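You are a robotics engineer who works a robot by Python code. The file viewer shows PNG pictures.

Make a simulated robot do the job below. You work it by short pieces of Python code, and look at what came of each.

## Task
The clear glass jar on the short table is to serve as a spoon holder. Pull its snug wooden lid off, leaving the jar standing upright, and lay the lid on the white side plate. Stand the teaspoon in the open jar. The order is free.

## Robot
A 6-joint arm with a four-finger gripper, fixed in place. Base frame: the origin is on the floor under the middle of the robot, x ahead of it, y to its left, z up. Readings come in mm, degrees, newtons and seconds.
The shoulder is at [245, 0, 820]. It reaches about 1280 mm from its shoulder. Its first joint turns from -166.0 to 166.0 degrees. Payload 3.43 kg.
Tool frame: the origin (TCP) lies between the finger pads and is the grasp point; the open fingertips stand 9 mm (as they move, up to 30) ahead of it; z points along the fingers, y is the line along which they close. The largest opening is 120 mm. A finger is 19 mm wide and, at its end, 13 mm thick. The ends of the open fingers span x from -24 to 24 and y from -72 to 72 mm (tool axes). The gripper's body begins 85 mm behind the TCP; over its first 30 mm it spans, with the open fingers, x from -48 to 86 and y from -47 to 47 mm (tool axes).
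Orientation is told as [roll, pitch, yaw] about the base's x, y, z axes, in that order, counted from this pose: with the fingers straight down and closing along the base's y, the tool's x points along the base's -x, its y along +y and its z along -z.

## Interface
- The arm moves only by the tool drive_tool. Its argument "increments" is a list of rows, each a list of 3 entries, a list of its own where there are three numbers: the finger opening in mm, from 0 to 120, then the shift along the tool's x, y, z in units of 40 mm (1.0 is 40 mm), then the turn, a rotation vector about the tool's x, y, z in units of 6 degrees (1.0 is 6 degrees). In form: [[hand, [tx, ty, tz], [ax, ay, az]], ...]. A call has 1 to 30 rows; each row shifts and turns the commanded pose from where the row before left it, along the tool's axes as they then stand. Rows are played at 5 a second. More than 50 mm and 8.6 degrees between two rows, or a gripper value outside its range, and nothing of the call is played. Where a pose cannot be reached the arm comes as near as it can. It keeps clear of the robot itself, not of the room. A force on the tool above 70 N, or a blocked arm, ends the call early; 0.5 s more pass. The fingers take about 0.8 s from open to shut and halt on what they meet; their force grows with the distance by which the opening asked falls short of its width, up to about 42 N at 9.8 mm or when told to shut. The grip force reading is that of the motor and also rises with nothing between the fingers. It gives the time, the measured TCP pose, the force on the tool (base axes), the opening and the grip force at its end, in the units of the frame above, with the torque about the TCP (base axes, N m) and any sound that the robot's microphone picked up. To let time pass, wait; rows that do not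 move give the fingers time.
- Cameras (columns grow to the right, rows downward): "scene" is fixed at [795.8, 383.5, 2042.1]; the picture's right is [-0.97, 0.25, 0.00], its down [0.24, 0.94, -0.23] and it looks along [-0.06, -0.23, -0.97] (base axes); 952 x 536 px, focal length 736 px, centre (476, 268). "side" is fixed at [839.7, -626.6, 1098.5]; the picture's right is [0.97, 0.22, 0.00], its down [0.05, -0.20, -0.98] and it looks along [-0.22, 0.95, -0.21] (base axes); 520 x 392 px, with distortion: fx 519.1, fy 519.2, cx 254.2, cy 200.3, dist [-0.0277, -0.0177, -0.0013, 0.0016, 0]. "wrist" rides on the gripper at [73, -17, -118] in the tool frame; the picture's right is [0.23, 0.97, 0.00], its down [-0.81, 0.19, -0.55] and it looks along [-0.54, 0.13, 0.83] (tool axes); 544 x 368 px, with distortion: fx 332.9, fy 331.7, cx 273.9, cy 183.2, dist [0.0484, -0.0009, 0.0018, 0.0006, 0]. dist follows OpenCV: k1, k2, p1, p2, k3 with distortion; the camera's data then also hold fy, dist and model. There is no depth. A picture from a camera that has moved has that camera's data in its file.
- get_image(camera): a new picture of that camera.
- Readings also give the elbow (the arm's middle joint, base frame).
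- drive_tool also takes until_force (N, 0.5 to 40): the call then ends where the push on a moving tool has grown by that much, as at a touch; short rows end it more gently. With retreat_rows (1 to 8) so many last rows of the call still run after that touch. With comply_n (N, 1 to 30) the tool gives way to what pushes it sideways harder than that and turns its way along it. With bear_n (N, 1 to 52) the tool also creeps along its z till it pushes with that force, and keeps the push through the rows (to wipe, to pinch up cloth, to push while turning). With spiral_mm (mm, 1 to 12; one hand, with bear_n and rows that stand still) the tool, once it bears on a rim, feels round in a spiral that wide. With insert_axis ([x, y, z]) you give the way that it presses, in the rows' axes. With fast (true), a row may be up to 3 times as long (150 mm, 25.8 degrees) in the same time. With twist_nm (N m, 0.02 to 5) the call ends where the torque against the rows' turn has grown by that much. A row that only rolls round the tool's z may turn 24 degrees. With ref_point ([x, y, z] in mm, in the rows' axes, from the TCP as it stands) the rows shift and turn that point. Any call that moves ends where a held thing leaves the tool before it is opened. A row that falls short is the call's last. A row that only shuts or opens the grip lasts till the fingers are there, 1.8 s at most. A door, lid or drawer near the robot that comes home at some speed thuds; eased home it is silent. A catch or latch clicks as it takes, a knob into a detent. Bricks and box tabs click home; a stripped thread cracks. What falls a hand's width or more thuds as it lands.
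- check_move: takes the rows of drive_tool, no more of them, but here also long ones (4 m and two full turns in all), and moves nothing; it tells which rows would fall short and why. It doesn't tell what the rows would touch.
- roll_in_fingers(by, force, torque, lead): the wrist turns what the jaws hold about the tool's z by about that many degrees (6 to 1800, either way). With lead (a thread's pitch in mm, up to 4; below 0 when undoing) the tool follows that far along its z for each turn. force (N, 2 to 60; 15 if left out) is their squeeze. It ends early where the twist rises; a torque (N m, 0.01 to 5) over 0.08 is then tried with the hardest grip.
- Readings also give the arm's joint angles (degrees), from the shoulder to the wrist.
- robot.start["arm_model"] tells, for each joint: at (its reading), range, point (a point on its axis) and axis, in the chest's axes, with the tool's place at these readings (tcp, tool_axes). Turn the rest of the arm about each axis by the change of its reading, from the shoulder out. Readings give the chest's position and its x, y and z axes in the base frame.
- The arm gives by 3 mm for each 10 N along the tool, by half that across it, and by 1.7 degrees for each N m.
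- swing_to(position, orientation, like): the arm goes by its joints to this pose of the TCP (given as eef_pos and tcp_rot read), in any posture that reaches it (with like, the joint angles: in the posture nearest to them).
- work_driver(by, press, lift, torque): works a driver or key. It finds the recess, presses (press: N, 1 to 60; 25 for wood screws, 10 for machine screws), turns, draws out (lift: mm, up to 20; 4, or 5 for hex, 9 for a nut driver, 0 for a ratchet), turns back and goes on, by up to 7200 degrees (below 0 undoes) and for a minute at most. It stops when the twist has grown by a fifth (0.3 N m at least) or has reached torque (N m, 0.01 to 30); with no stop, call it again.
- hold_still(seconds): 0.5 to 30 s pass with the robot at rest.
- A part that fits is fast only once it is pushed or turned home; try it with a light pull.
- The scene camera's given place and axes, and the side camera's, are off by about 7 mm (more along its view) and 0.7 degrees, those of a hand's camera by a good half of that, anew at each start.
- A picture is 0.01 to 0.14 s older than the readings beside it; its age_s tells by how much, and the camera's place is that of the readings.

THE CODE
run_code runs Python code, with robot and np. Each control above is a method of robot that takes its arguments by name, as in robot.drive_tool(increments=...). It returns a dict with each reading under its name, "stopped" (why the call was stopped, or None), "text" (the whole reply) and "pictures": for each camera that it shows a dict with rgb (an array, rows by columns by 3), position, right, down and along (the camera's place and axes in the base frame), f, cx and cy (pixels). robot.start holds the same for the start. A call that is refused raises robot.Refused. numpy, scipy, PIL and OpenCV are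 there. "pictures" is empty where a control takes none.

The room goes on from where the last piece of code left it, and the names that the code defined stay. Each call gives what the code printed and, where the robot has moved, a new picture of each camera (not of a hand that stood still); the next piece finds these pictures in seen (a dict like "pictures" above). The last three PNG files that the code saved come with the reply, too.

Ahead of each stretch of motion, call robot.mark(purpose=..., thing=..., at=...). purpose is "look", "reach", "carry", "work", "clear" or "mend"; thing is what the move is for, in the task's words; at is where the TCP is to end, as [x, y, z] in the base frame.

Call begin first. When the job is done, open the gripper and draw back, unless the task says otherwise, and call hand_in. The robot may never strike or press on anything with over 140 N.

Request:
begin()

```text
The code runs in /workdir/runs/start0.
clock: 0.0
eef_pos: [490.2, -82.8, 1044.3]
tcp_rot: [0.0, 0.2, 0.1]
ft_force: [-0.8, -0.2, -0.3]
moment: [0.04, 0.0, -0.01]
gripper_width: 119.4
finger_force: 0.0
joint angles: [19.9, -36.1, 0.0, 80.7, 0.2, 89.3, -19.9]
elbow: [-32.7, 100.4, 1224.9]
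chest position: [256.6, -0.1, 817.2]
chest axes: [[0.9999, 0.0004, -0.0132], [-0.0004, 1.0, 0.0], [0.0132, 0.0, 0.9999]]
at 0 s; pictures: scene, wrist, side
```

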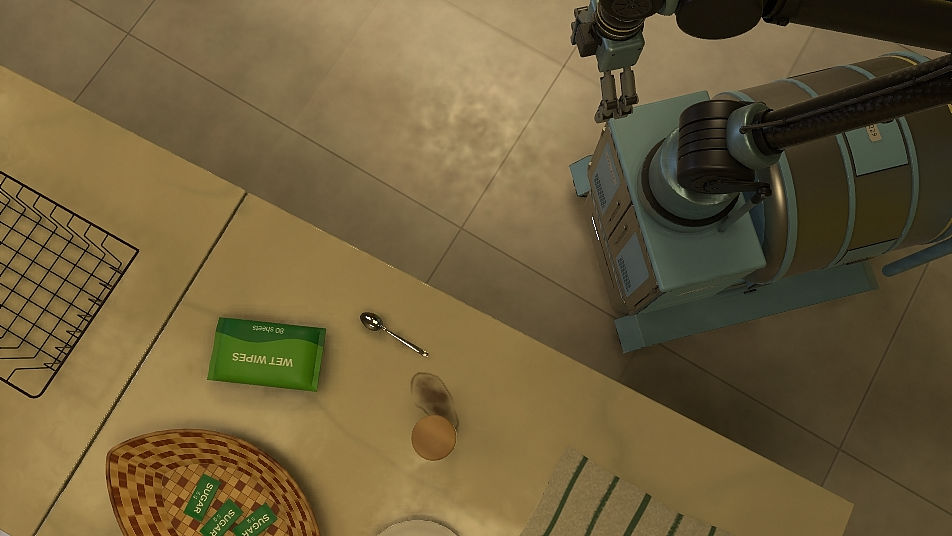

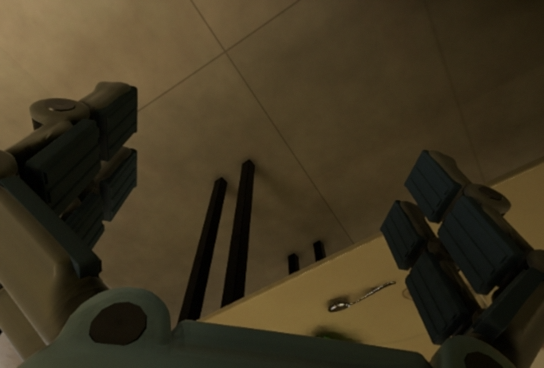

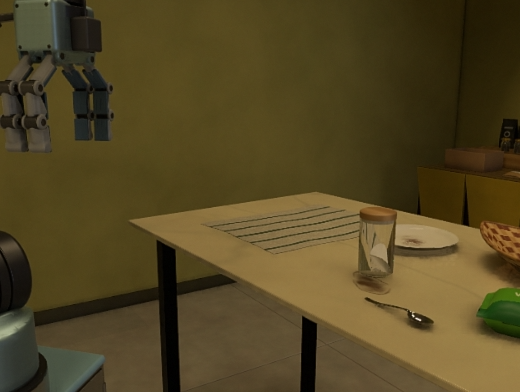

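```python
from PIL import Image
import json
print(robot.start.keys())
for k,v in robot.start.items():
    if k not in('pictures',): print(k, v)
P=robot.start['pictures']
for c in P:
    print(c,{k:v for k,v in P[c].items() if k!='rgb'})
def crop(im,box,s,name):
    a=Image.fromarray(im).crop(box); a=a.resize((a.width*s,a.height*s),Image.BICUBIC); a.save(name)
crop(P['scene']['rgb'],(330,290,530,536),4,'a.png')
crop(P['side']['rgb'],(330,190,490,340),6,'b.png')
crop(P['wrist']['rgb'],(280,240,480,368),5,'c.png')
```

```text
dict_keys(['stopped', 'text', 'clock', 'eef_pos', 'tcp_rot', 'ft_force', 'moment', 'gripper_width', 'finger_force', 'joint angles', 'elbow', 'chest position', 'chest axes', 'pictures', 'arm_model'])
stopped None
text clock: 0.0
eef_pos: [490.2, -82.8, 1044.3]
tcp_rot: [0.0, 0.2, 0.1]
ft_force: [-0.8, -0.2, -0.3]
moment: [0.04, 0.0, -0.01]
gripper_width: 119.4
finger_force: 0.0
joint angles: [19.9, -36.1, 0.0, 80.7, 0.2, 89.3, -19.9]
elbow: [-32.7, 100.4, 1224.9]
chest position: [256.6, -0.1, 817.2]
chest axes: [[0.9999, 0.0004, -0.0132], [-0.0004, 1.0, 0.0], [0.0132, 0.0, 0.9999]]
clock 0.0
eef_pos [490.2, -82.8, 1044.3]
tcp_rot [0.0, 0.2, 0.1]
ft_force [-0.8, -0.2, -0.3]
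moment [0.04, 0.0, -0.01]
gripper_width 119.4
finger_force 0.0
joint angles [19.9, -36.1, 0.0, 80.7, 0.2, 89.3, -19.9]
elbow [-32.7, 100.4, 1224.9]
chest position [256.6, -0.1, 817.2]
chest axes [[0.9999, 0.0004, -0.0132], [-0.0004, 1.0, 0.0], [0.0132, 0.0, 0.9999]]
arm_model {'at': [19.85, -36.1, 0.0, 80.68, 0.2, 89.33, -19.88], 'range': [[-164.0, 164.0], [-52.0, 84.0], [0.0, 0.0], [28.0, 167.0], [-164.0, 164.0], [-115.0, 115.0], [-172.0, 172.0]], 'point': [[-8.7, 0.0, -156.6], [-10.8, 0.0, 3.4], [-95.3, 29.9, 123.1], [-292.2, 99.7, 402.3], [116.8, -48.4, 479.2], [210.9, -82.4, 480.5], [212.6, -82.4, 415.5]], 'axis': [[0.0132, 0.0, -0.9999], [0.0, 0.0, 0.0], [0.0, 0.0, 0.0], [0.0, 0.0, 0.0], [0.9405, -0.3396, 0.0124], [0.3396, 0.9406, 0.008], [0.0254, -0.0007, -0.9997]], 'slides': [False, False, False, False, False, False, False], 'tcp': [217.1, -82.5, 237.5], 'tool_axes': [[-0.9997, -0.0004, -0.0254], [-0.0004, 1.0, -0.0007], [0.0254, -0.0007, -0.9997]]}
scene {'position': array([ 795.8,  383.5, 2042.1]), 'right': array([-0.9684,  0.2496,  0.    ]), 'down': array([ 0.2426,  0.9412, -0.235 ]), 'along': array([-0.0586, -0.2276, -0.972 ]), 'f': 736.3, 'cx': 476.0, 'cy': 268.0, 'age_s': 0.027}
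wrist {'position': array([ 418.8,  -98.8, 1162.1]), 'right': array([-2.308e-01,  9.730e-01,  2.000e-04]), 'down': array([0.8111, 0.1922, 0.5524]), 'along': array([ 0.5375,  0.1276, -0.8336]), 'f': 332.9, 'cx': 273.9, 'cy': 183.2, 'fy': 331.7, 'dist': array([ 0.0484, -0.0009,  0.0018,  0.0006,  0.    ]), 'model': 'radial', 'age_s': 0.029}
side {'position': array([ 839.7, -626.6, 1098.5]), 'right': array([0.9746, 0.2239, 0.    ]), 'down': array([ 0.0464, -0.2022, -0.9782]), 'along': array([-0.219 ,  0.9534, -0.2074]), 'f': 519.1, 'cx': 254.2, 'cy': 200.3, 'fy': 519.2, 'dist': array([-0.0277, -0.0177, -0.0013,  0.0016,  0.    ]), 'model': 'radial', 'age_s': 0.023}
at 0 s; pictures: a.png, b.png, c.png
```

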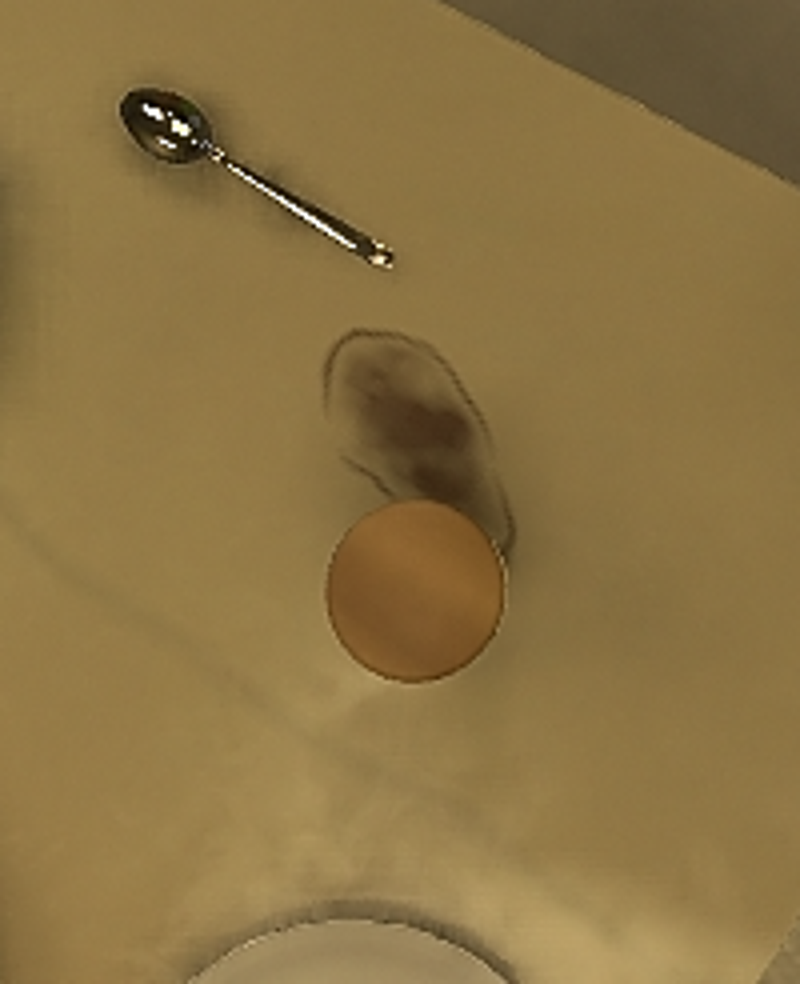

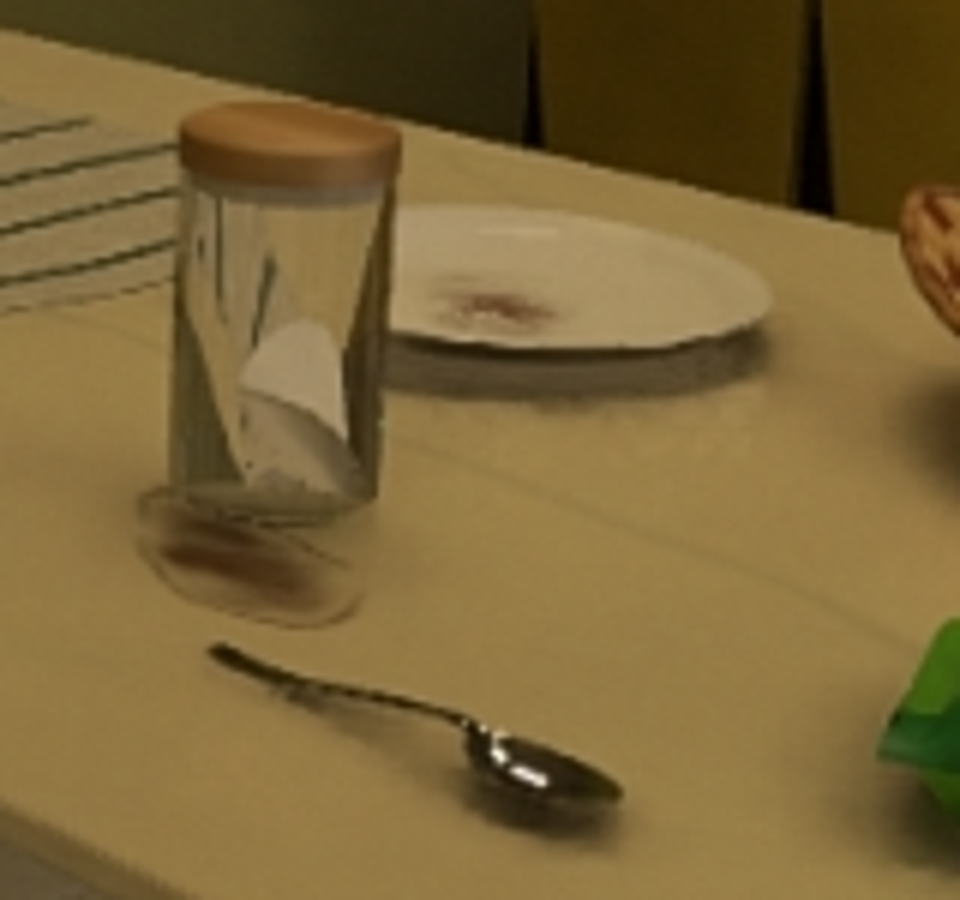

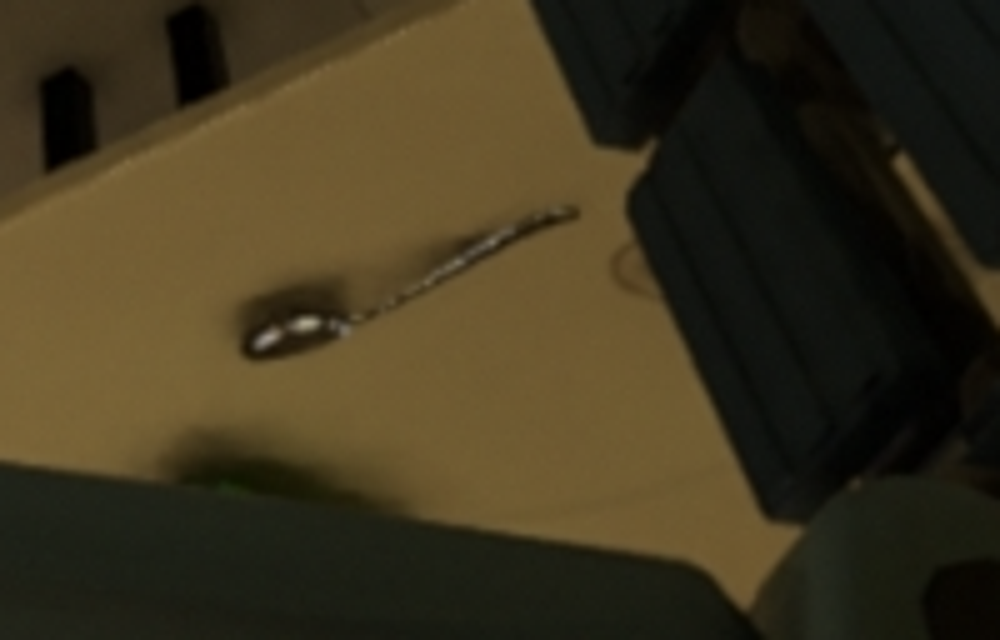

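```python
import cv2
from scipy.spatial.transform import Rotation as Rot
def ray(c,u,v):
    K=np.array([[c['f'],0,c['cx']],[0,c.get('fy',c['f']),c['cy']],[0,0,1.]])
    d=c.get('dist',None)
    if d is not None:
        x,y=cv2.undistortPoints(np.array([[[u,v]]],float),K,np.array(d,float))[0,0]
    else: x,y=(u-c['cx'])/c['f'],(v-c['cy'])/c['f']
    r=x*np.array(c['right'])+y*np.array(c['down'])+np.array(c['along'])
    return np.array(c['position'],float), r/np.linalg.norm(r)
def proj(c,p):
    q=np.array(p,float)-c['position']
    q=np.stack([q@c['right'],q@c['down'],q@c['along']],-1).reshape(-1,3)
    K=np.array([[c['f'],0,c['cx']],[0,c.get('fy',c['f']),c['cy']],[0,0,1.]])
    d=np.array(c.get('dist',np.zeros(5)),float)
    return cv2.projectPoints(q,np.zeros(3),np.zeros(3),K,d)[0].reshape(-1,2).squeeze()
def tri(*obs):
    A=np.zeros((3,3));b=np.zeros(3);rs=[ray(*o) for o in obs]
    for o,d in rs:
        M=np.eye(3)-np.outer(d,d);A+=M;b+=M@o
    p=np.linalg.solve(A,b)
    return p.round(1),[round(float(np.linalg.norm(np.cross(p-o,d))),1) for o,d in rs]
def onz(c,u,v,z):
    o,d=ray(c,u,v); return (o+d*(z-o[2])/d[2]).round(1)
sc,sd,wr=P['scene'],P['side'],P['wrist']
A=lambda x,y:(sc,330+x/4-.5,290+y/4-.5)
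B=lambda x,y:(sd,330+x/6-.5,190+y/6-.5)
C=lambda x,y:(wr,280+x/5-.5,240+y/5-.5)
print('lid top',tri(A(416,591),B(291,128)))
print('handle end',tri(A(394,262),B(212,650),C(578,211)),tri(A(394,262),B(212,650)),tri(A(394,262),C(578,211)))
print('bowl tip',tri(A(124,98),B(622,795),C(245,352)),tri(A(124,98),B(622,795)))
print('neck',tri(A(212,150),B(467,722),C(350,325)))
print('table corner',tri((sc,853,503),(sd,129,220)))
print('stain', tri(A(410,415),B(240,565)))
```

```text
lid top (array([855. , 354.3, 876.2]), [1.1, 1.1])
handle end (array([836.9, 217.1, 757.5]), [4.3, 2.2, 5.4]) (array([838.1, 213. , 757.1]), [0.4, 0.4]) (array([835.3, 216.9, 761.4]), [4.5, 4.5])
bowl tip (array([935. , 121.5, 766.1]), [6.8, 3.1, 8.3]) (array([936.5, 114.9, 768.1]), [0.7, 0.7])
neck (array([901.9, 152.3, 770. ]), [5.0, 2.2, 6.0])
table corner (array([205. , 629.5, 753. ]), [3.4, 3.4])
stain (array([845.9, 278.9, 758.2]), [1.3, 1.3])
at 0 s; pictures: none, as the robot has not moved
```

```python
from PIL import ImageDraw
R0=np.diag([-1.,1,-1])
def Rof(rpy): return Rot.from_euler('xyz',rpy,degrees=True).as_matrix()@R0
def rpyof(R): return Rot.from_matrix(R@R0.T).as_euler('xyz',degrees=True)
def show(c,box,s,name,pts=(),gain=1.0,gamma=1.0):
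    im=(255*np.clip((c['rgb']/255.)*gain,0,1)**gamma).astype(np.uint8)
    a=Image.fromarray(im).crop(box); a=a.resize((a.width*s,a.height*s),Image.BICUBIC)
    d=ImageDraw.Draw(a)
    for p in pts:
        u,v=proj(c,p); x,y=(u+.5-box[0])*s,(v+.5-box[1])*s
        d.ellipse([x-2,y-2,x+2,y+2],fill=(255,0,0))
    a.save(name)
p0=np.array(robot.start['eef_pos']);Rs=Rof(robot.start['tcp_rot'])
tips=[p0+Rs@np.array([x,y,9]) for x in(-24,-5,5,24) for y in(-72,-60,60,72)]
show(sd,(0,0,150,170),6,'a.png',tips,1.5,.7)
show(sc,(550,0,690,140),7,'b.png',tips,1.5,.7)
show(wr,(0,0,544,368),2,'c.png',tips,1.5,.6)
print(np.linalg.norm(onz(*A(328,591),876)-onz(*A(505,591),876)),np.linalg.norm(onz(*A(416,499),876)-onz(*A(416,683),876)))
for z in (765,770,775): print(z,[onz(*B(x,y),z) for x,y in[(773,298),(520,207),(560,350)]],[onz(*A(x,y),z) for x,y in[(190,983),(350,919),(510,983)]])
```

```text
68.34793339962816 69.14860808432806
765 [array([1040.2,  591.2,  765. ]), array([955.6, 714. , 765. ]), array([954.7, 503.7, 765. ])] [array([988.7, 480.7, 765. ]), array([919.3, 472.8, 765. ]), array([861.6, 513.4, 765. ])]
770 [array([1037.2,  572.9,  770. ]), array([953.9, 693.9, 770. ]), array([953. , 486.7, 770. ])] [array([987.9, 480.3, 770. ]), array([918.9, 472.4, 770. ]), array([861.3, 512.9, 770. ])]
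775 [array([1034.2,  554.7,  775. ]), array([952.1, 673.8, 775. ]), array([951.2, 469.8, 775. ])] [array([987.1, 479.9, 775. ]), array([918.4, 472.1, 775. ]), array([861. , 512.4, 775. ])]
at 0 s; pictures: a.png, b.png, c.png
```

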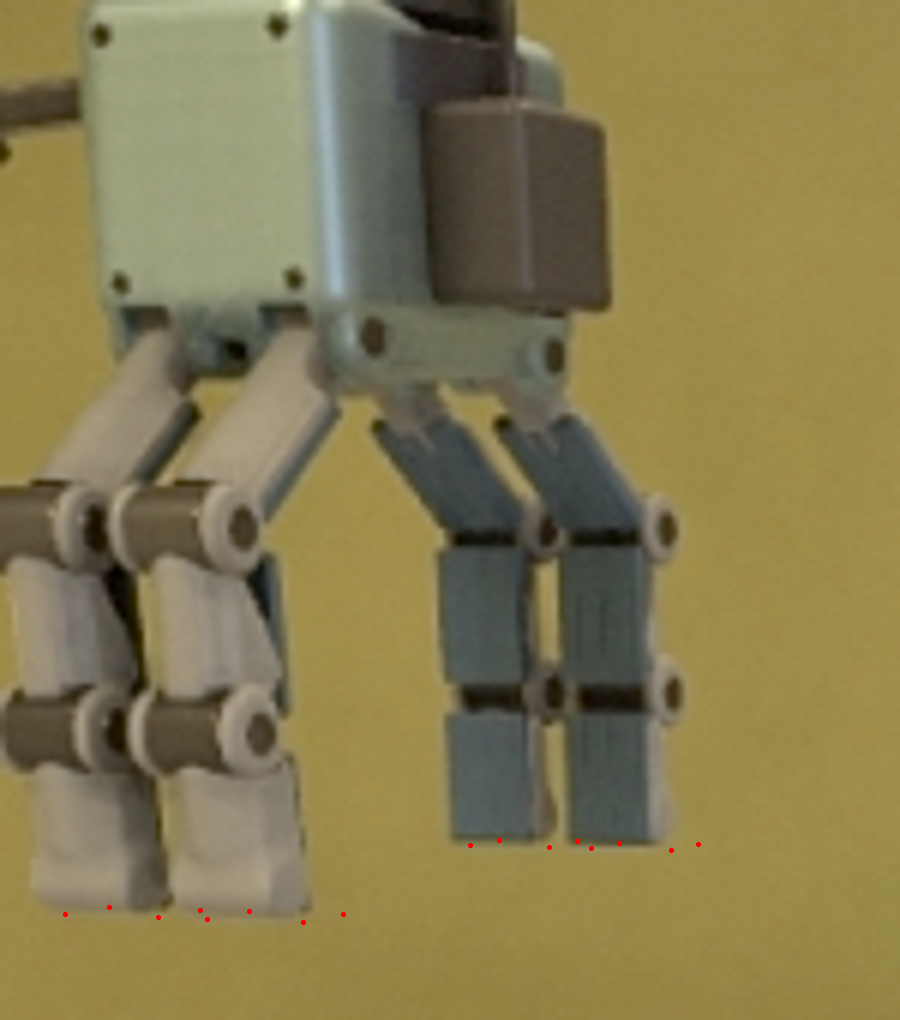

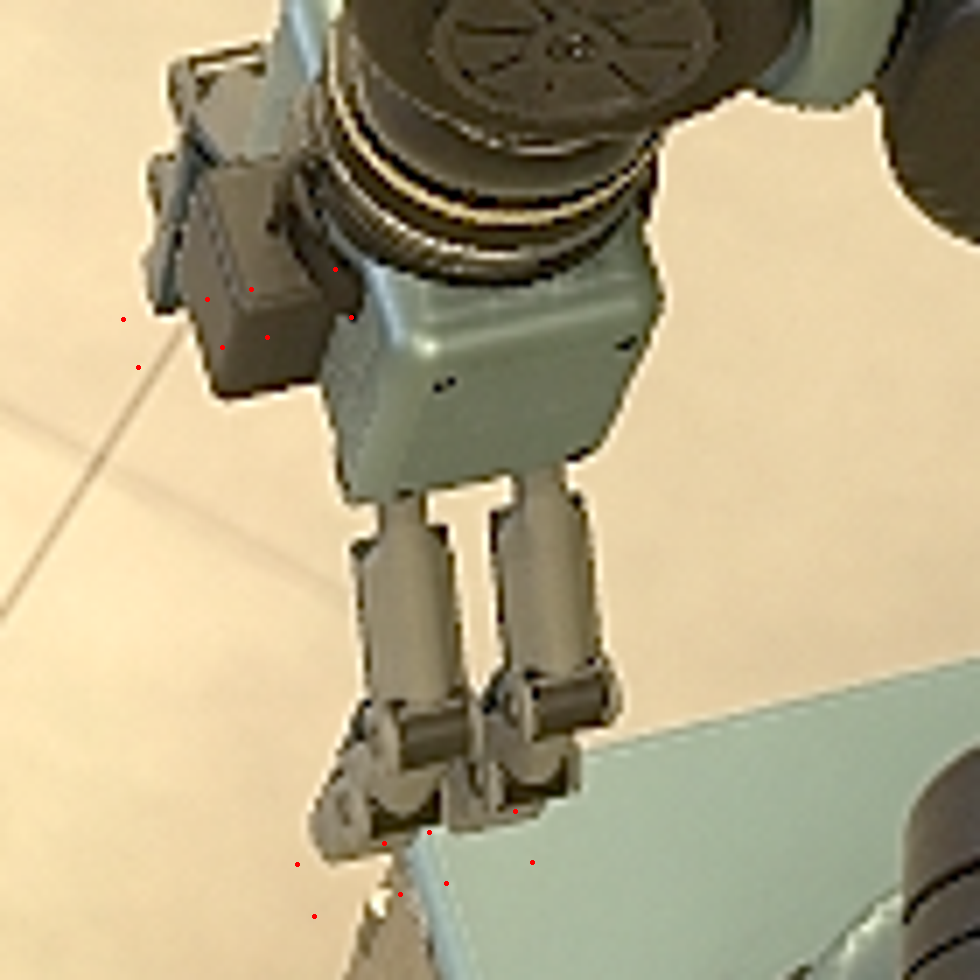

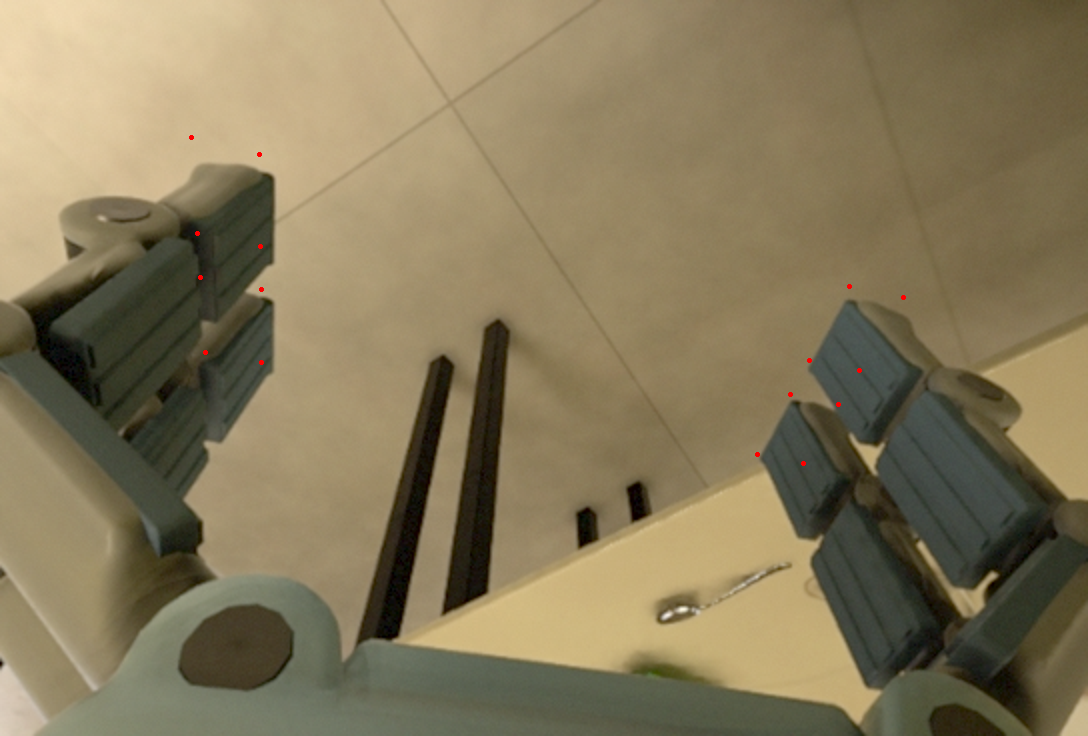

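```python
show(wr,(80,70,160,230),6,'a.png',tips,2.5,.6)
show(wr,(365,135,480,280),7,'b.png',tips,2.5,.6)
state={'p':p0.copy(),'R':Rs.copy(),'w':120.}
def upd(r):
    state['p']=np.array(r['eef_pos'],float);state['R']=Rof(r['tcp_rot']);state['last']=r
    return r
def rows_from(poses,p=None,R=None):
    p=state['p'] if p is None else p;R=state['R'] if R is None else R
    out=[]
    for (q,Q,w) in poses:
        t=R.T@(np.array(q)-p)/40; a=Rot.from_matrix(R.T@Q).as_rotvec(degrees=True)/6
        out.append([float(w),[float(x) for x in t],[float(x) for x in a]]);p=np.array(q,float);R=Q
    return out
def ease(n):
    t=np.arange(1,n+1)/n
    return 0.35*t+0.65*(0.5-0.5*np.cos(np.pi*t))
def path(ctrl,R1,w1,n,p=None,R=None,w0=None,rs=(0,1),ws=(0,1)):
    # Bezier path through control points, eased in arc length
    p=state['p'] if p is None else p;R=state['R'] if R is None else R;w0=state['w'] if w0 is None else w0
    pts=np.array([p]+list(ctrl),float)
    def bez(t):
        q=pts.copy()
        while len(q)>1:q=q[:-1]*(1-t)+q[1:]*t
        return q[0]
    T=np.linspace(0,1,400);Bz=np.array([bez(t) for t in T]);S=np.r_[0,np.cumsum(np.linalg.norm(np.diff(Bz,axis=0),axis=1))]+T*1e-6
    rv=Rot.from_matrix(R.T@R1).as_rotvec();out=[]
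    for s in ease(n):
        q=bez(np.interp(s*S[-1],S,T));f=np.clip((s-rs[0])/(rs[1]-rs[0]),0,1);g=np.clip((s-ws[0])/(ws[1]-ws[0]),0,1)
        out.append((q,R@Rot.from_rotvec(rv*f).as_matrix(),w0+(w1-w0)*g))
    return out
def lim(rows): return max(np.linalg.norm(r[1])*40 for r in rows).round(1),max(np.linalg.norm(r[2])*6 for r in rows).round(1)
def go(poses,**k):
    rows=rows_from(poses);r=robot.drive_tool(increments=rows,**k);state['w']=rows[-1][0];upd(r);print(r['text']);return r
ps=path([(800,290,1040),(855,354,955)],Rof([0,0,0]),88,18)
print(lim(rows_from(ps)));print(robot.check_move(increments=rows_from(ps))['text'])
```

```text
(np.float64(44.3), np.float64(0.0))
every row is in reach
at 0 s; pictures: scene, wrist, side, a.png, b.png
```

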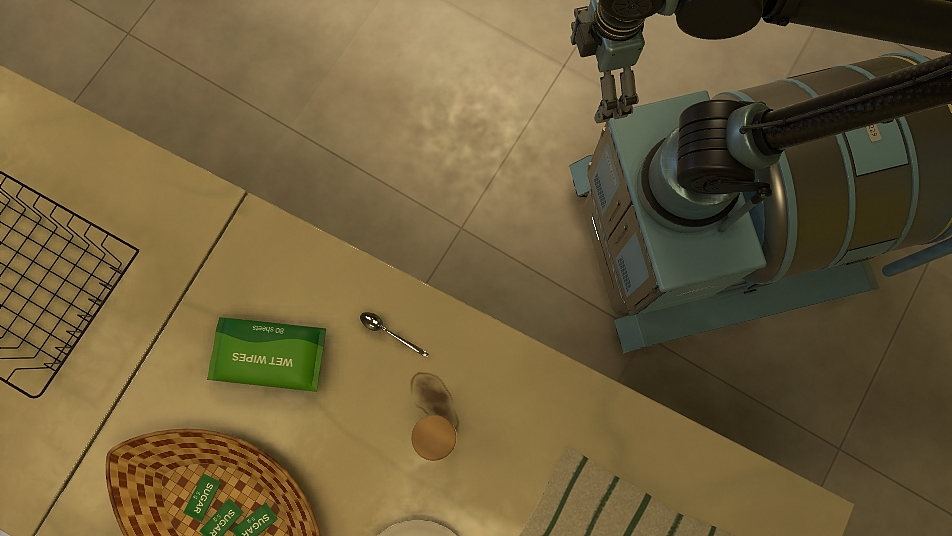

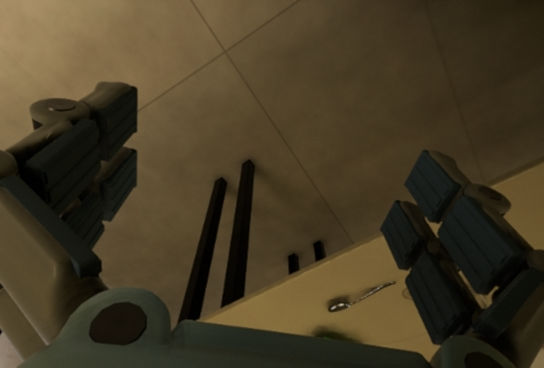

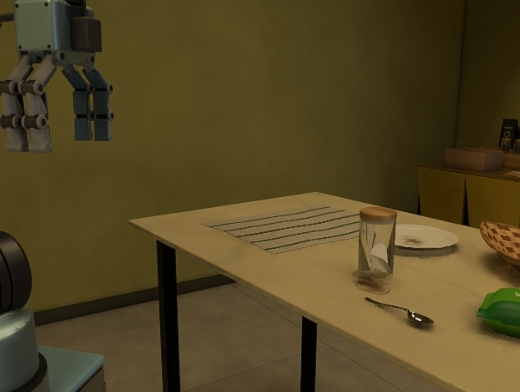

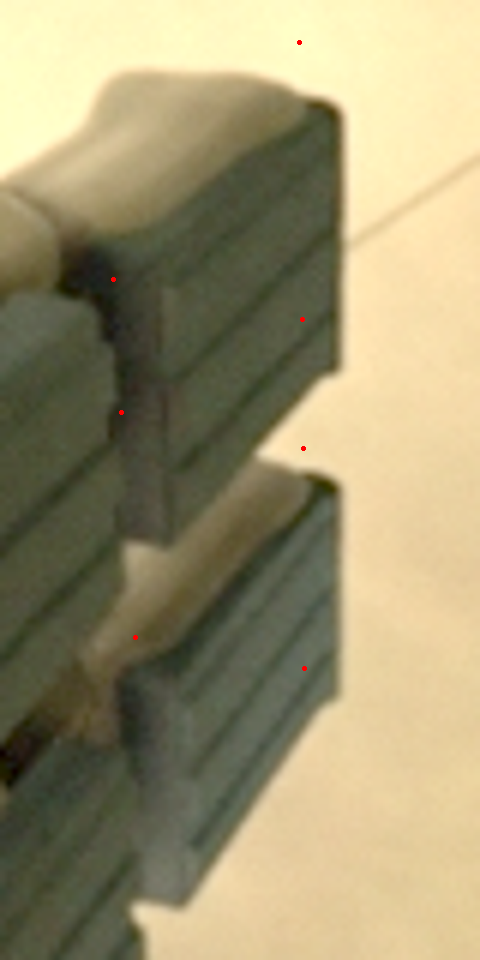

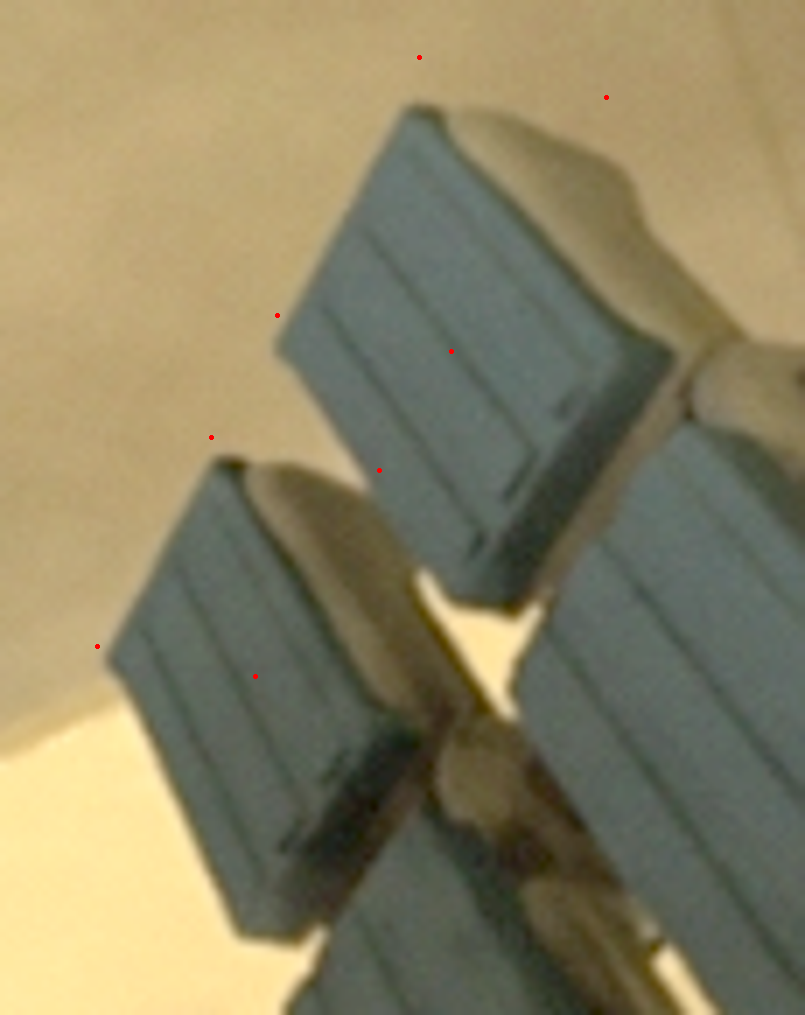

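```python
from scipy.optimize import least_squares
La=lambda x,y:(80+x/6-.5,70+y/6-.5);Lb=lambda x,y:(365+x/7-.5,135+y/7-.5)
obs=[((23.5,-59.7,9),La(342,100)),((5.5,-59.7,9),La(340,372)),((-5.5,-59.7,9),La(340,478)),((-23.5,-59.7,9),La(340,697)),
((23.5,59.7,9),Lb(410,103)),((5.5,59.7,9),Lb(275,346)),((-5.5,59.7,9),Lb(217,458)),((-23.5,59.7,9),Lb(105,658))]
Mcam=np.stack([Rs.T@wr[k] for k in('right','down','along')],1)
def corr(c,x):
    # x: shift (tool axes) and turn (deg, tool axes)
    M=np.stack([c[k] for k in('right','down','along')],1);R=M@np.linalg.inv(Mcam)
    M2=R@Rot.from_rotvec(x[3:6],degrees=True).as_matrix()@Mcam
    d=dict(c);d['position']=c['position']+R@x[:3];d['right'],d['down'],d['along']=M2.T
    return d
def res(x):
    c=corr(wr,x)
    return np.r_[np.concatenate([proj(c,p0+Rs@(np.array(p)+[0,0,x[6]]))-np.array(uv) for p,uv in obs])/0.7,x[:3]/2.5,x[3:6]/0.3,x[6]/0.7]
s=least_squares(res,np.zeros(7));xw=s.x;print(xw.round(2),s.fun.round(1))
w2=corr(wr,xw)
C2=lambda x,y:(w2,280+x/5-.5,240+y/5-.5)
print('handle end',tri(A(394,262),B(212,650),C2(578,211)))
print('bowl tip',tri(A(124,98),B(622,795),C2(245,352)))
robot.mark(purpose='reach',thing='wooden lid',at=[855,354,955])
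r=go(ps)
```

```text
[ 3.09 -1.88 -0.85 -0.11 -0.06  0.22  0.07] [-0.3  0.5  0.3 -3.9  0.3  3.6  0.2 -0.5  0.3 -0.7  1.1 -1.7 -1.7  2.1
 -0.3  0.9  1.2 -0.8 -0.3 -0.4 -0.2  0.7  0.1]
handle end (array([837.1, 216.5, 757.6]), [3.7, 1.9, 4.7])
bowl tip (array([935.2, 120.5, 766.2]), [5.8, 2.8, 7.1])
clock: 4.8
eef_pos: [852.9, 355.1, 958.1]
tcp_rot: [-0.3, 0.0, -0.2]
ft_force: [-0.4, -0.8, 1.3]
moment: [0.0, 0.01, -0.01]
gripper_width: 88.9
finger_force: 0.0
joint angles: [-31.0, 18.3, 0.0, 100.6, -0.6, 89.5, 31.2]
elbow: [379.8, 83.2, 1294.5]
joints allow a turn about the tool's z of: [140.0, -200.0]
chest position: [256.4, -0.1, 817.1]
chest axes: [[0.9999, 0.0004, -0.0134], [-0.0004, 1.0, -0.0001], [0.0134, 0.0001, 0.9999]]
at 5 s; pictures: scene, wrist, side
```

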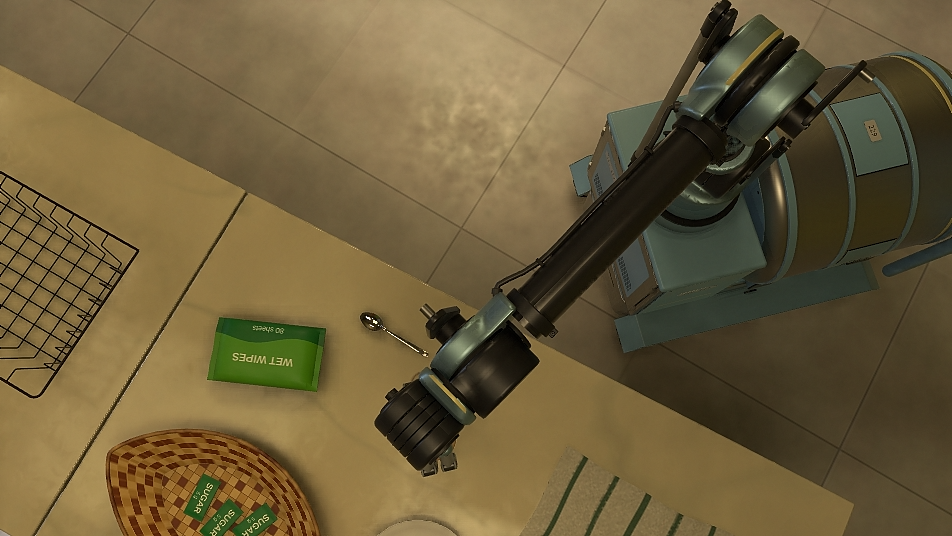

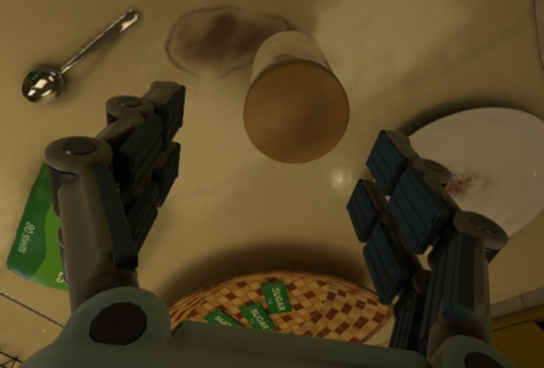

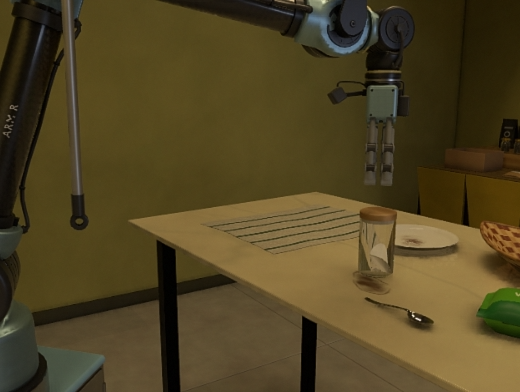

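```python
S1={k:dict(v) for k,v in seen.items()}
p1,R1=state['p'].copy(),state['R'].copy()
w1=corr(S1['wrist'],xw)
print(S1['wrist']['position'],p1+R1@np.array([73,-17,-118]))
t1=[p1+R1@np.array([x,y,22]) for x in(-23.5,-5.5,5.5,23.5) for y in(-44.5,44.5)]
circ=lambda c,r,n=24:[np.array(c)+r*np.array([np.cos(a),np.sin(a),0]) for a in np.linspace(0,2*np.pi,n,endpoint=False)]
show(w1,(140,10,420,230),4,'a.png',t1+circ((855,354.3,876),34.4),2,.7)
show(S1['side'],(340,140,420,300),7,'b.png',t1+circ((855,354.3,876),34.4),1.5,.7)
show(w1,(0,0,160,120),7,'c.png',[],1.8,.7)
```

```text
[ 780.2  339.  1074.4] [ 779.84326116  338.97299412 1076.18739387]
at 5 s; pictures: a.png, b.png, c.png
```

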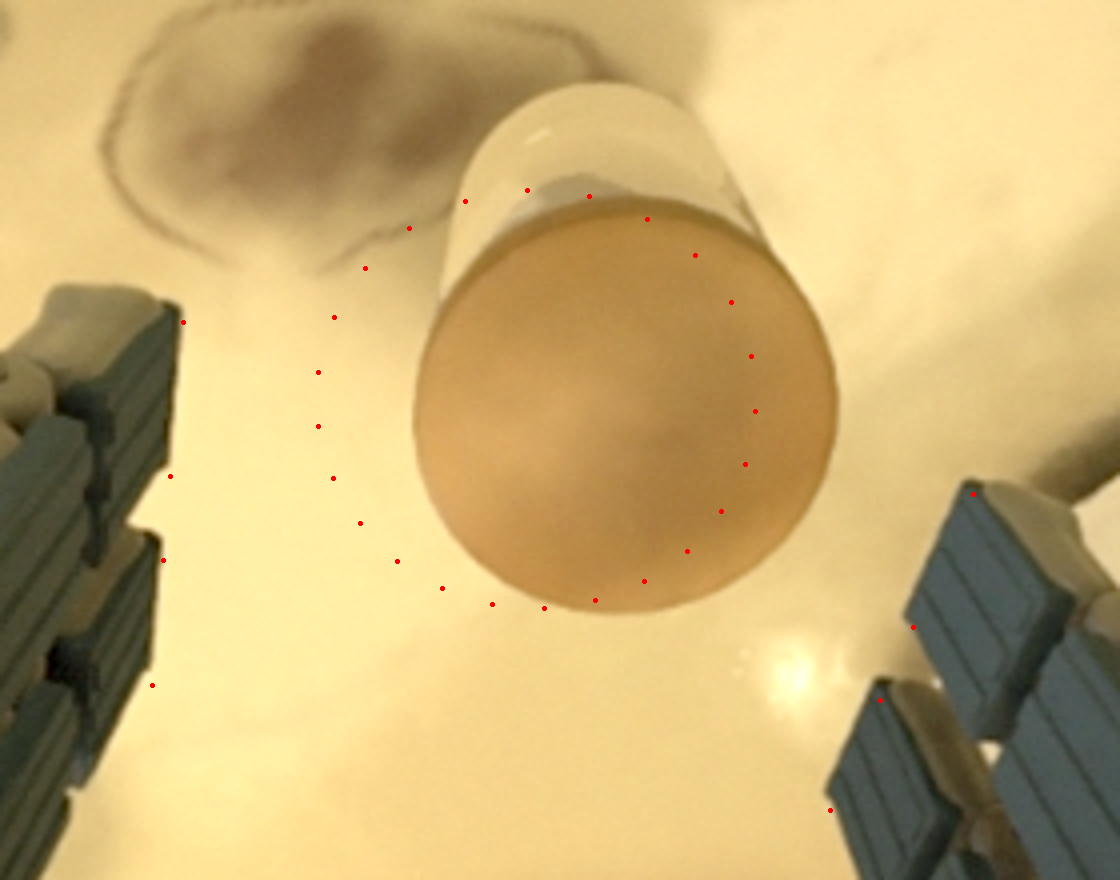

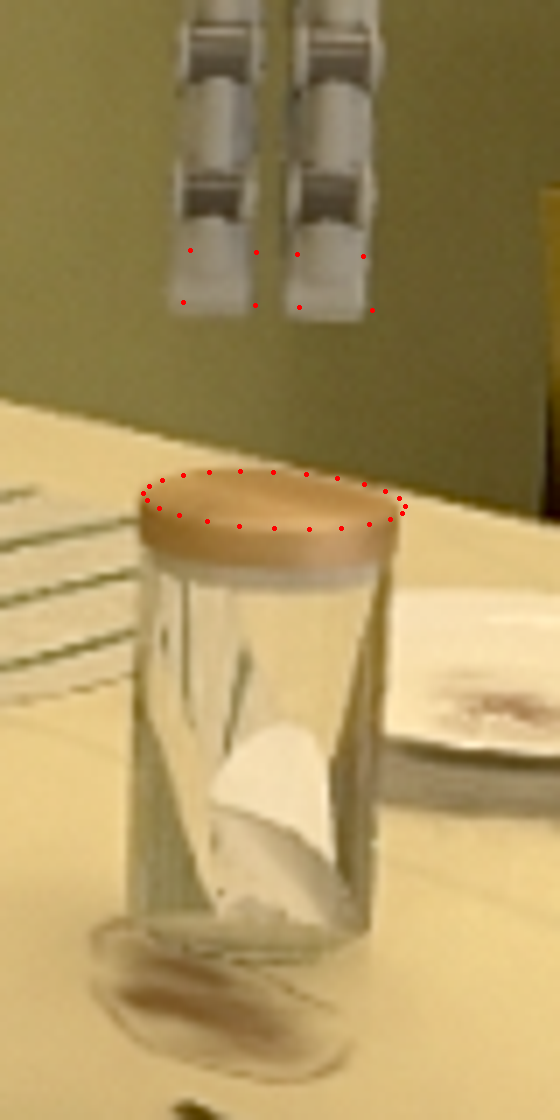

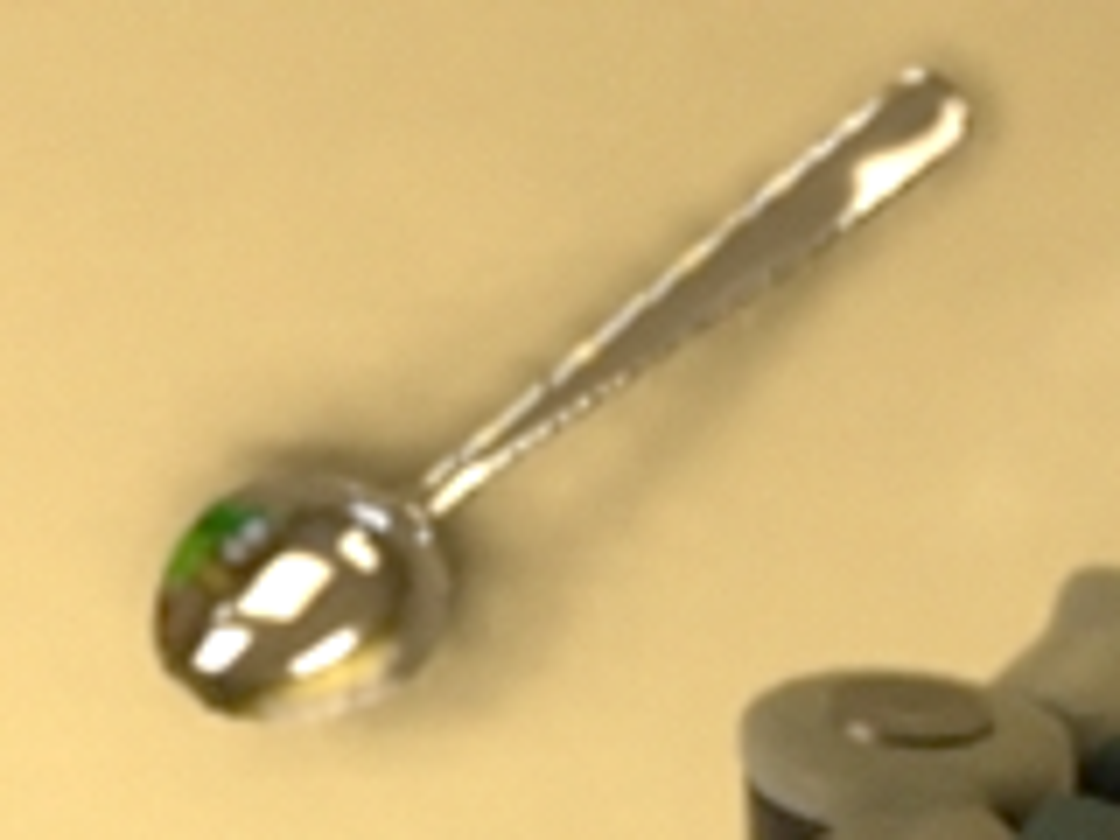

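```python
r=robot.get_image(camera='wrist');print(r['text']);upd(r)
p1,R1=state['p'].copy(),state['R'].copy()
W1=r['pictures']['wrist'];print(W1['position'],p1+R1@np.array([73,-17,-118]), Rs.T@(wr['position']-p0),R1.T@(W1['position']-p1))
Wa=lambda x,y:(140+x/4-.5,10+y/4-.5);Sb=lambda x,y:(340+x/7-.5,140+y/7-.5);Wc=lambda x,y:(x/7-.5,y/7-.5)
Sa0=lambda x,y:(x/6-.5,y/6-.5);Sc0=lambda x,y:(550+x/7-.5,y/7-.5)
def corrF(c,x):
    d=dict(c);Q=Rot.from_rotvec(x[3:6],degrees=True).as_matrix()
    d['position']=c['position']+x[:3]
    for k in('right','down','along'):d[k]=Q@c[k]
    return d
lidW=[Wa(*q) for q in[(414,420),(838,405),(615,614),(620,214),(470,553),(770,552),(480,272),(775,268)]]
lidS=[A(*q)[1:] for q in[(328,591),(505,591),(416,500),(416,682)]]
lidD=[Sb(*q) for q in[(139,497),(402,508),(250,467),(290,530)]]
def circres(c,uvs,cen,rad):
    out=[]
    for uv in uvs:
        o,d=ray(c,*uv);q=o+d*(cen[2]-o[2])/d[2];e=(q-cen);n=e/np.linalg.norm(e)
        a=proj(c,cen+n*rad);t=proj(c,cen+n*rad+np.cross([0,0,1],n)*.5)-a;t/=np.linalg.norm(t)
        dd=np.array(uv)-a;out.append(dd[0]*t[1]-dd[1]*t[0])
    return np.array(out)
obs1=[((23.5,-44.5),Wa(181,305)),((5.5,-44.5),Wa(169,463)),((-5.5,-44.5),Wa(161,537)),((-23.5,-44.5),Wa(150,665)),
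((23.5,44.5),Wa(967,481)),((5.5,44.5),Wa(905,615)),((-5.5,44.5),Wa(876,680)),((-23.5,44.5),Wa(825,792))]
def res2(x,pr=False):
    w0_,w1_=corr(wr,x[:6]),corr(S1['wrist'],x[:6]);c_=corrF(sc,x[6:12]);d_=corrF(sd,x[12:18])
    tz=x[18];cen=x[19:22];rad=x[22];he=x[23:26];bt=x[26:29];nk=x[29:32];tc=x[32:35]
    o=[]
    o+=[(proj(w0_,p0+Rs@np.array(p))-uv)/1.5 for p,uv in obs]
    o+=[(proj(w1_,p1+R1@np.array([*p,tz]))-uv)/1.5 for p,uv in obs1]
    o+=[circres(w1_,lidW,cen,rad)/.5,circres(c_,lidS,cen,rad)/.4,circres(d_,lidD,cen,rad)/.4]
    o+=[(proj(d_,p0+Rs@np.array(p))-Sa0(*uv))/.7 for p,uv in[((24,60,9),(450,838)),((5,60,9),(530,840)),((-5,60,9),(569,842)),((-24,60,9),(648,843)),((24,-72,9),(35,907)),((-5,-72,9),(172,912))]]
    o+=[(proj(d_,p1+R1@np.array([*p,tz]))-Sb(*uv))/.5 for p,uv in[((14.5,-57),(210,317)),((-14.5,-57),(326,321))]]
    o+=[(proj(c_,p0+Rs@np.array(p))-Sc0(*uv))/2.5 for p,uv in[((-14.5,72,9),(365,855)),((14.5,72,9),(495,827))]]
    for pt,ob in[(he,[(c_,A(394,262)[1:]),(d_,B(212,650)[1:]),(w0_,C(578,211)[1:]),(w1_,Wc(952,84))]),
                 (bt,[(c_,A(124,98)[1:]),(d_,B(622,795)[1:]),(w0_,C(245,352)[1:]),(w1_,Wc(180,690))]),
                 (nk,[(c_,A(212,150)[1:]),(d_,B(467,722)[1:]),(w1_,Wc(420,508))]),
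                 (tc,[(c_,(853,503)),(d_,(129,220))])]:
        o+=[(proj(c,pt)-uv)/1.0 for c,uv in ob]
    o+=[x[:3]/2.5,x[3:6]/.3,x[6:9]/5,x[9:12]/.5,x[12:15]/5,x[15:18]/.5]
    if pr:
        for q in o:print(np.round(q,1),end=' ')
    return np.concatenate(o)
x0=np.r_[xw[:6],np.zeros(12),25,855,365,876,34.4,837,217,757,935,120,766,902,152,770,205,630,753]
s=least_squares(res2,x0);X=s.x;res2(X,True);print()
sig=np.sqrt(np.diag(np.linalg.inv(s.jac.T@s.jac)))
for n,a,b in[('w',0,6),('sc',6,12),('sd',12,18),('tz',18,19),('lid',19,23),('he',23,26),('bt',26,29),('nk',29,32),('tc',32,35)]:print(n,X[a:b].round(2),sig[a:b].round(1))
```

```text
taken
Traceback (most recent call last):
  File "code7", line 2, in <module>
    r=robot.get_image(camera='wrist');print(r['text']);upd(r)
                                                       ~~~^^^
  File "code4", line 6, in upd
    state['p']=np.array(r['eef_pos'],float);state['R']=Rof(r['tcp_rot']);state['last']=r
                        ~^^^^^^^^^^^
KeyError: 'eef_pos'
at 5 s; pictures: none, as the robot has not moved
```

```python
camoff=Rs.T@(wr['position']-p0);print(camoff)
def pose_from_cam(c):
    M=np.stack([c[k] for k in('right','down','along')],1);R=Rot.from_matrix(M@np.linalg.inv(Mcam)).as_matrix()
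    return c['position']-R@camoff,R
W1=r['pictures']['wrist'];p1,R1=pose_from_cam(S1['wrist']);print(p1,rpyof(R1),pose_from_cam(W1)[0])
Wa=lambda x,y:(140+x/4-.5,10+y/4-.5);Sb=lambda x,y:(340+x/7-.5,140+y/7-.5);Wc=lambda x,y:(x/7-.5,y/7-.5)
Sa0=lambda x,y:(x/6-.5,y/6-.5);Sc0=lambda x,y:(550+x/7-.5,y/7-.5)
def corrF(c,x):
    d=dict(c);Q=Rot.from_rotvec(x[3:6],degrees=True).as_matrix()
    d['position']=c['position']+x[:3]
    for k in('right','down','along'):d[k]=Q@c[k]
    return d
lidW=[Wa(*q) for q in[(414,420),(838,405),(615,614),(620,214)]]
lidS=[A(*q)[1:] for q in[(328,591),(505,591),(416,500),(416,682)]]
lidD=[Sb(*q) for q in[(139,497),(402,508),(250,467),(290,530)]]
def circres(c,uvs,cen,rad):
    E=proj(c,np.array(circ(cen,rad,360)));out=[]
    for uv in uvs:
        i=np.argmin(np.linalg.norm(E-uv,axis=1));t=E[(i+1)%360]-E[i-1];t/=np.linalg.norm(t)
        dd=np.array(uv)-E[i];out.append(dd[0]*t[1]-dd[1]*t[0])
    return np.array(out)
obs1=[((23.5,-44.5),Wa(181,305)),((5.5,-44.5),Wa(169,463)),((-5.5,-44.5),Wa(161,537)),((-23.5,-44.5),Wa(150,665)),
((23.5,44.5),Wa(967,481)),((5.5,44.5),Wa(905,615)),((-5.5,44.5),Wa(876,680)),((-23.5,44.5),Wa(825,792))]
def res2(x,pr=False):
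    w0_,w1_=corr(wr,x[:6]),corr(S1['wrist'],x[:6]);c_=corrF(sc,x[6:12]);d_=corrF(sd,x[12:18])
    tz=x[18];cen=x[19:22];rad=x[22];he=x[23:26];bt=x[26:29];nk=x[29:32];tc=x[32:35]
    o=[]
    o+=[(proj(w0_,p0+Rs@np.array(p))-uv)/1.5 for p,uv in obs]
    o+=[(proj(w1_,p1+R1@np.array([*p,tz]))-uv)/1.5 for p,uv in obs1]
    o+=[circres(w1_,lidW,cen,rad)/.5,circres(c_,lidS,cen,rad)/.4,circres(d_,lidD,cen,rad)/.4]
    o+=[(proj(d_,p0+Rs@np.array(p))-Sa0(*uv))/.7 for p,uv in[((24,60,9),(450,838)),((5,60,9),(530,840)),((-5,60,9),(569,842)),((-24,60,9),(648,843)),((24,-72,9),(35,907)),((-5,-72,9),(172,912))]]
    o+=[(proj(d_,p1+R1@np.array([*p,tz]))-Sb(*uv))/.5 for p,uv in[((14.5,-57),(210,317)),((-14.5,-57),(326,321))]]
    o+=[(proj(c_,p0+Rs@np.array(p))-Sc0(*uv))/2.5 for p,uv in[((-14.5,72,9),(365,855)),((14.5,72,9),(495,827))]]
    for pt,ob in[(he,[(c_,A(394,262)[1:]),(d_,B(212,650)[1:]),(w0_,C(578,211)[1:]),(w1_,Wc(952,84))]),
                 (bt,[(c_,A(124,98)[1:]),(d_,B(622,795)[1:]),(w0_,C(245,352)[1:]),(w1_,Wc(180,690))]),
                 (nk,[(c_,A(212,150)[1:]),(d_,B(467,722)[1:]),(w1_,Wc(420,508))]),
                 (tc,[(c_,(853,503)),(d_,(129,220))])]:
        o+=[(proj(c,pt)-uv)/1.0 for c,uv in ob]
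    o+=[x[:3]/2.5,x[3:6]/.3,x[6:9]/5,x[9:12]/.5,x[12:15]/5,x[15:18]/.5]
    if pr:
        for q in o:print(np.round(q,1),end=' ')
    return np.concatenate(o)
x0=np.r_[xw[:6],np.zeros(12),25,855,365,876,34.4,837,217,757,935,120,766,902,152,770,205,630,753]
s=least_squares(res2,x0);X=s.x;res2(X,True);print()
sig=np.sqrt(np.diag(np.linalg.inv(s.jac.T@s.jac)))
for n,a,b in[('w',0,6),('sc',6,12),('sd',12,18),('tz',18,19),('lid',19,23),('he',23,26),('bt',26,29),('nk',29,32),('tc',32,35)]:print(n,X[a:b].round(2),sig[a:b].round(1))
```

```text
[  71.83858008  -15.87535919 -117.54995271]
[851.61633972 354.18036588 956.50147197] [-0.21126303  0.23273634 -0.20983943] [851.61633972 354.18036588 956.50147197]
[0.2 0.2] [ 0.4 -1.9] [0.3 1.6] [ 0.2 -0.3] [-0.1  0.1] [ 0.3 -0.4] [-1.   1.3] [-0.4  0.7] [ 0.1 -0.5] [-0.  -1.2] [0.1 0.6] [0.1 0.1] [-0.1 -0.5] [ 0.2 -0.7] [-0.5  0.6] [-0.2  0.2] [0.2 0.4 0.3 0.3] [-0.  -0.  -0.1 -0.2] [-1.2 -0.7 -1.5 -0.5] [-0.6 -0. ] [-0.7 -0. ] [ 0.1 -0.3] [ 0.7 -0. ] [-0.5  0.2] [1.2 0.1] [-0.8 -0.6] [ 0.1 -0.3] [-0.  -0.1] [ 0.1 -0.3] [-0.4 -0.1] [ 0.6 -0. ] [ 0.8 -0.6] [-0.2 -0.1] [-0.3 -0. ] [-0.8  0.5] [-0.   0.6] [0.1 0.1] [0.5 1. ] [0.1 0.3] [-0.5  0.1] [ 0.1 -0.1] [0.3 0.1] [ 1.3 -0.8 -0.5] [-0.2 -0.1  0.2] [ 0.1  0.3 -0. ] [1.3 0.1 1.2] [ 0.2  1.3 -0.2] [-0.2 -0.  -0.1] 
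w [ 3.2  -2.05 -1.14 -0.06 -0.03  0.05] [0.5 0.6 0.5 0.2 0.2 0.1]
sc [ 0.33  1.6  -0.01  0.63  0.05  0.61] [4.1 4.2 3.3 0.2 0.2 0.2]
sd [ 0.79  6.69 -1.21 -0.09 -0.01 -0.03] [2.9 1.2 2.4 0.2 0.2 0.2]
tz [22.39] [0.6]
lid [855.49 369.1  871.55  34.25] [0.4 0.4 0.9 0.2]
he [840.03 228.36 750.9 ] [0.9 1.  1.5]
bt [938.73 131.01 760.46] [1.  1.2 1.4]
nk [904.89 165.2  762.  ] [1.  1.2 1.6]
tc [201.22 641.25 748.83] [3.  3.5 4.4]
at 5 s; pictures: none, as the robot has not moved
```

```python
xw=X[:6].copy();SC=lambda c:corrF(c,X[6:12]);SD=lambda c:corrF(c,X[12:18]);WR=lambda c:corr(c,xw)
tipz=lambda w:-25+np.sqrt(55**2-(w/2-16.5)**2)
state['p']=p1.copy();state['R']=R1.copy()
robot.mark(purpose='reach',thing='wooden lid',at=[855.5,369,888.5])
ps=path([(855.5,369,940),(855.5,369,920),(855.5,369,888.5)],Rof([0,0,0]),80,7)
r=go(ps)
```

```text
clock: 6.7
eef_pos: [858.1, 370.7, 889.2]
tcp_rot: [0.1, -0.4, 0.2]
ft_force: [-0.7, 0.2, -0.8]
moment: [-0.01, -0.01, 0.05]
gripper_width: 80.7
finger_force: 0.0
joint angles: [-31.7, 21.5, 0.0, 108.5, -0.5, 89.0, 31.6]
elbow: [399.9, 94.3, 1285.9]
joints allow a turn about the tool's z of: [140.0, -200.0]
chest position: [256.3, -0.1, 817.1]
chest axes: [[0.9999, 0.0003, -0.0134], [-0.0003, 1.0, -0.0001], [0.0134, 0.0001, 0.9999]]
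at 7 s; pictures: scene, wrist, side
```

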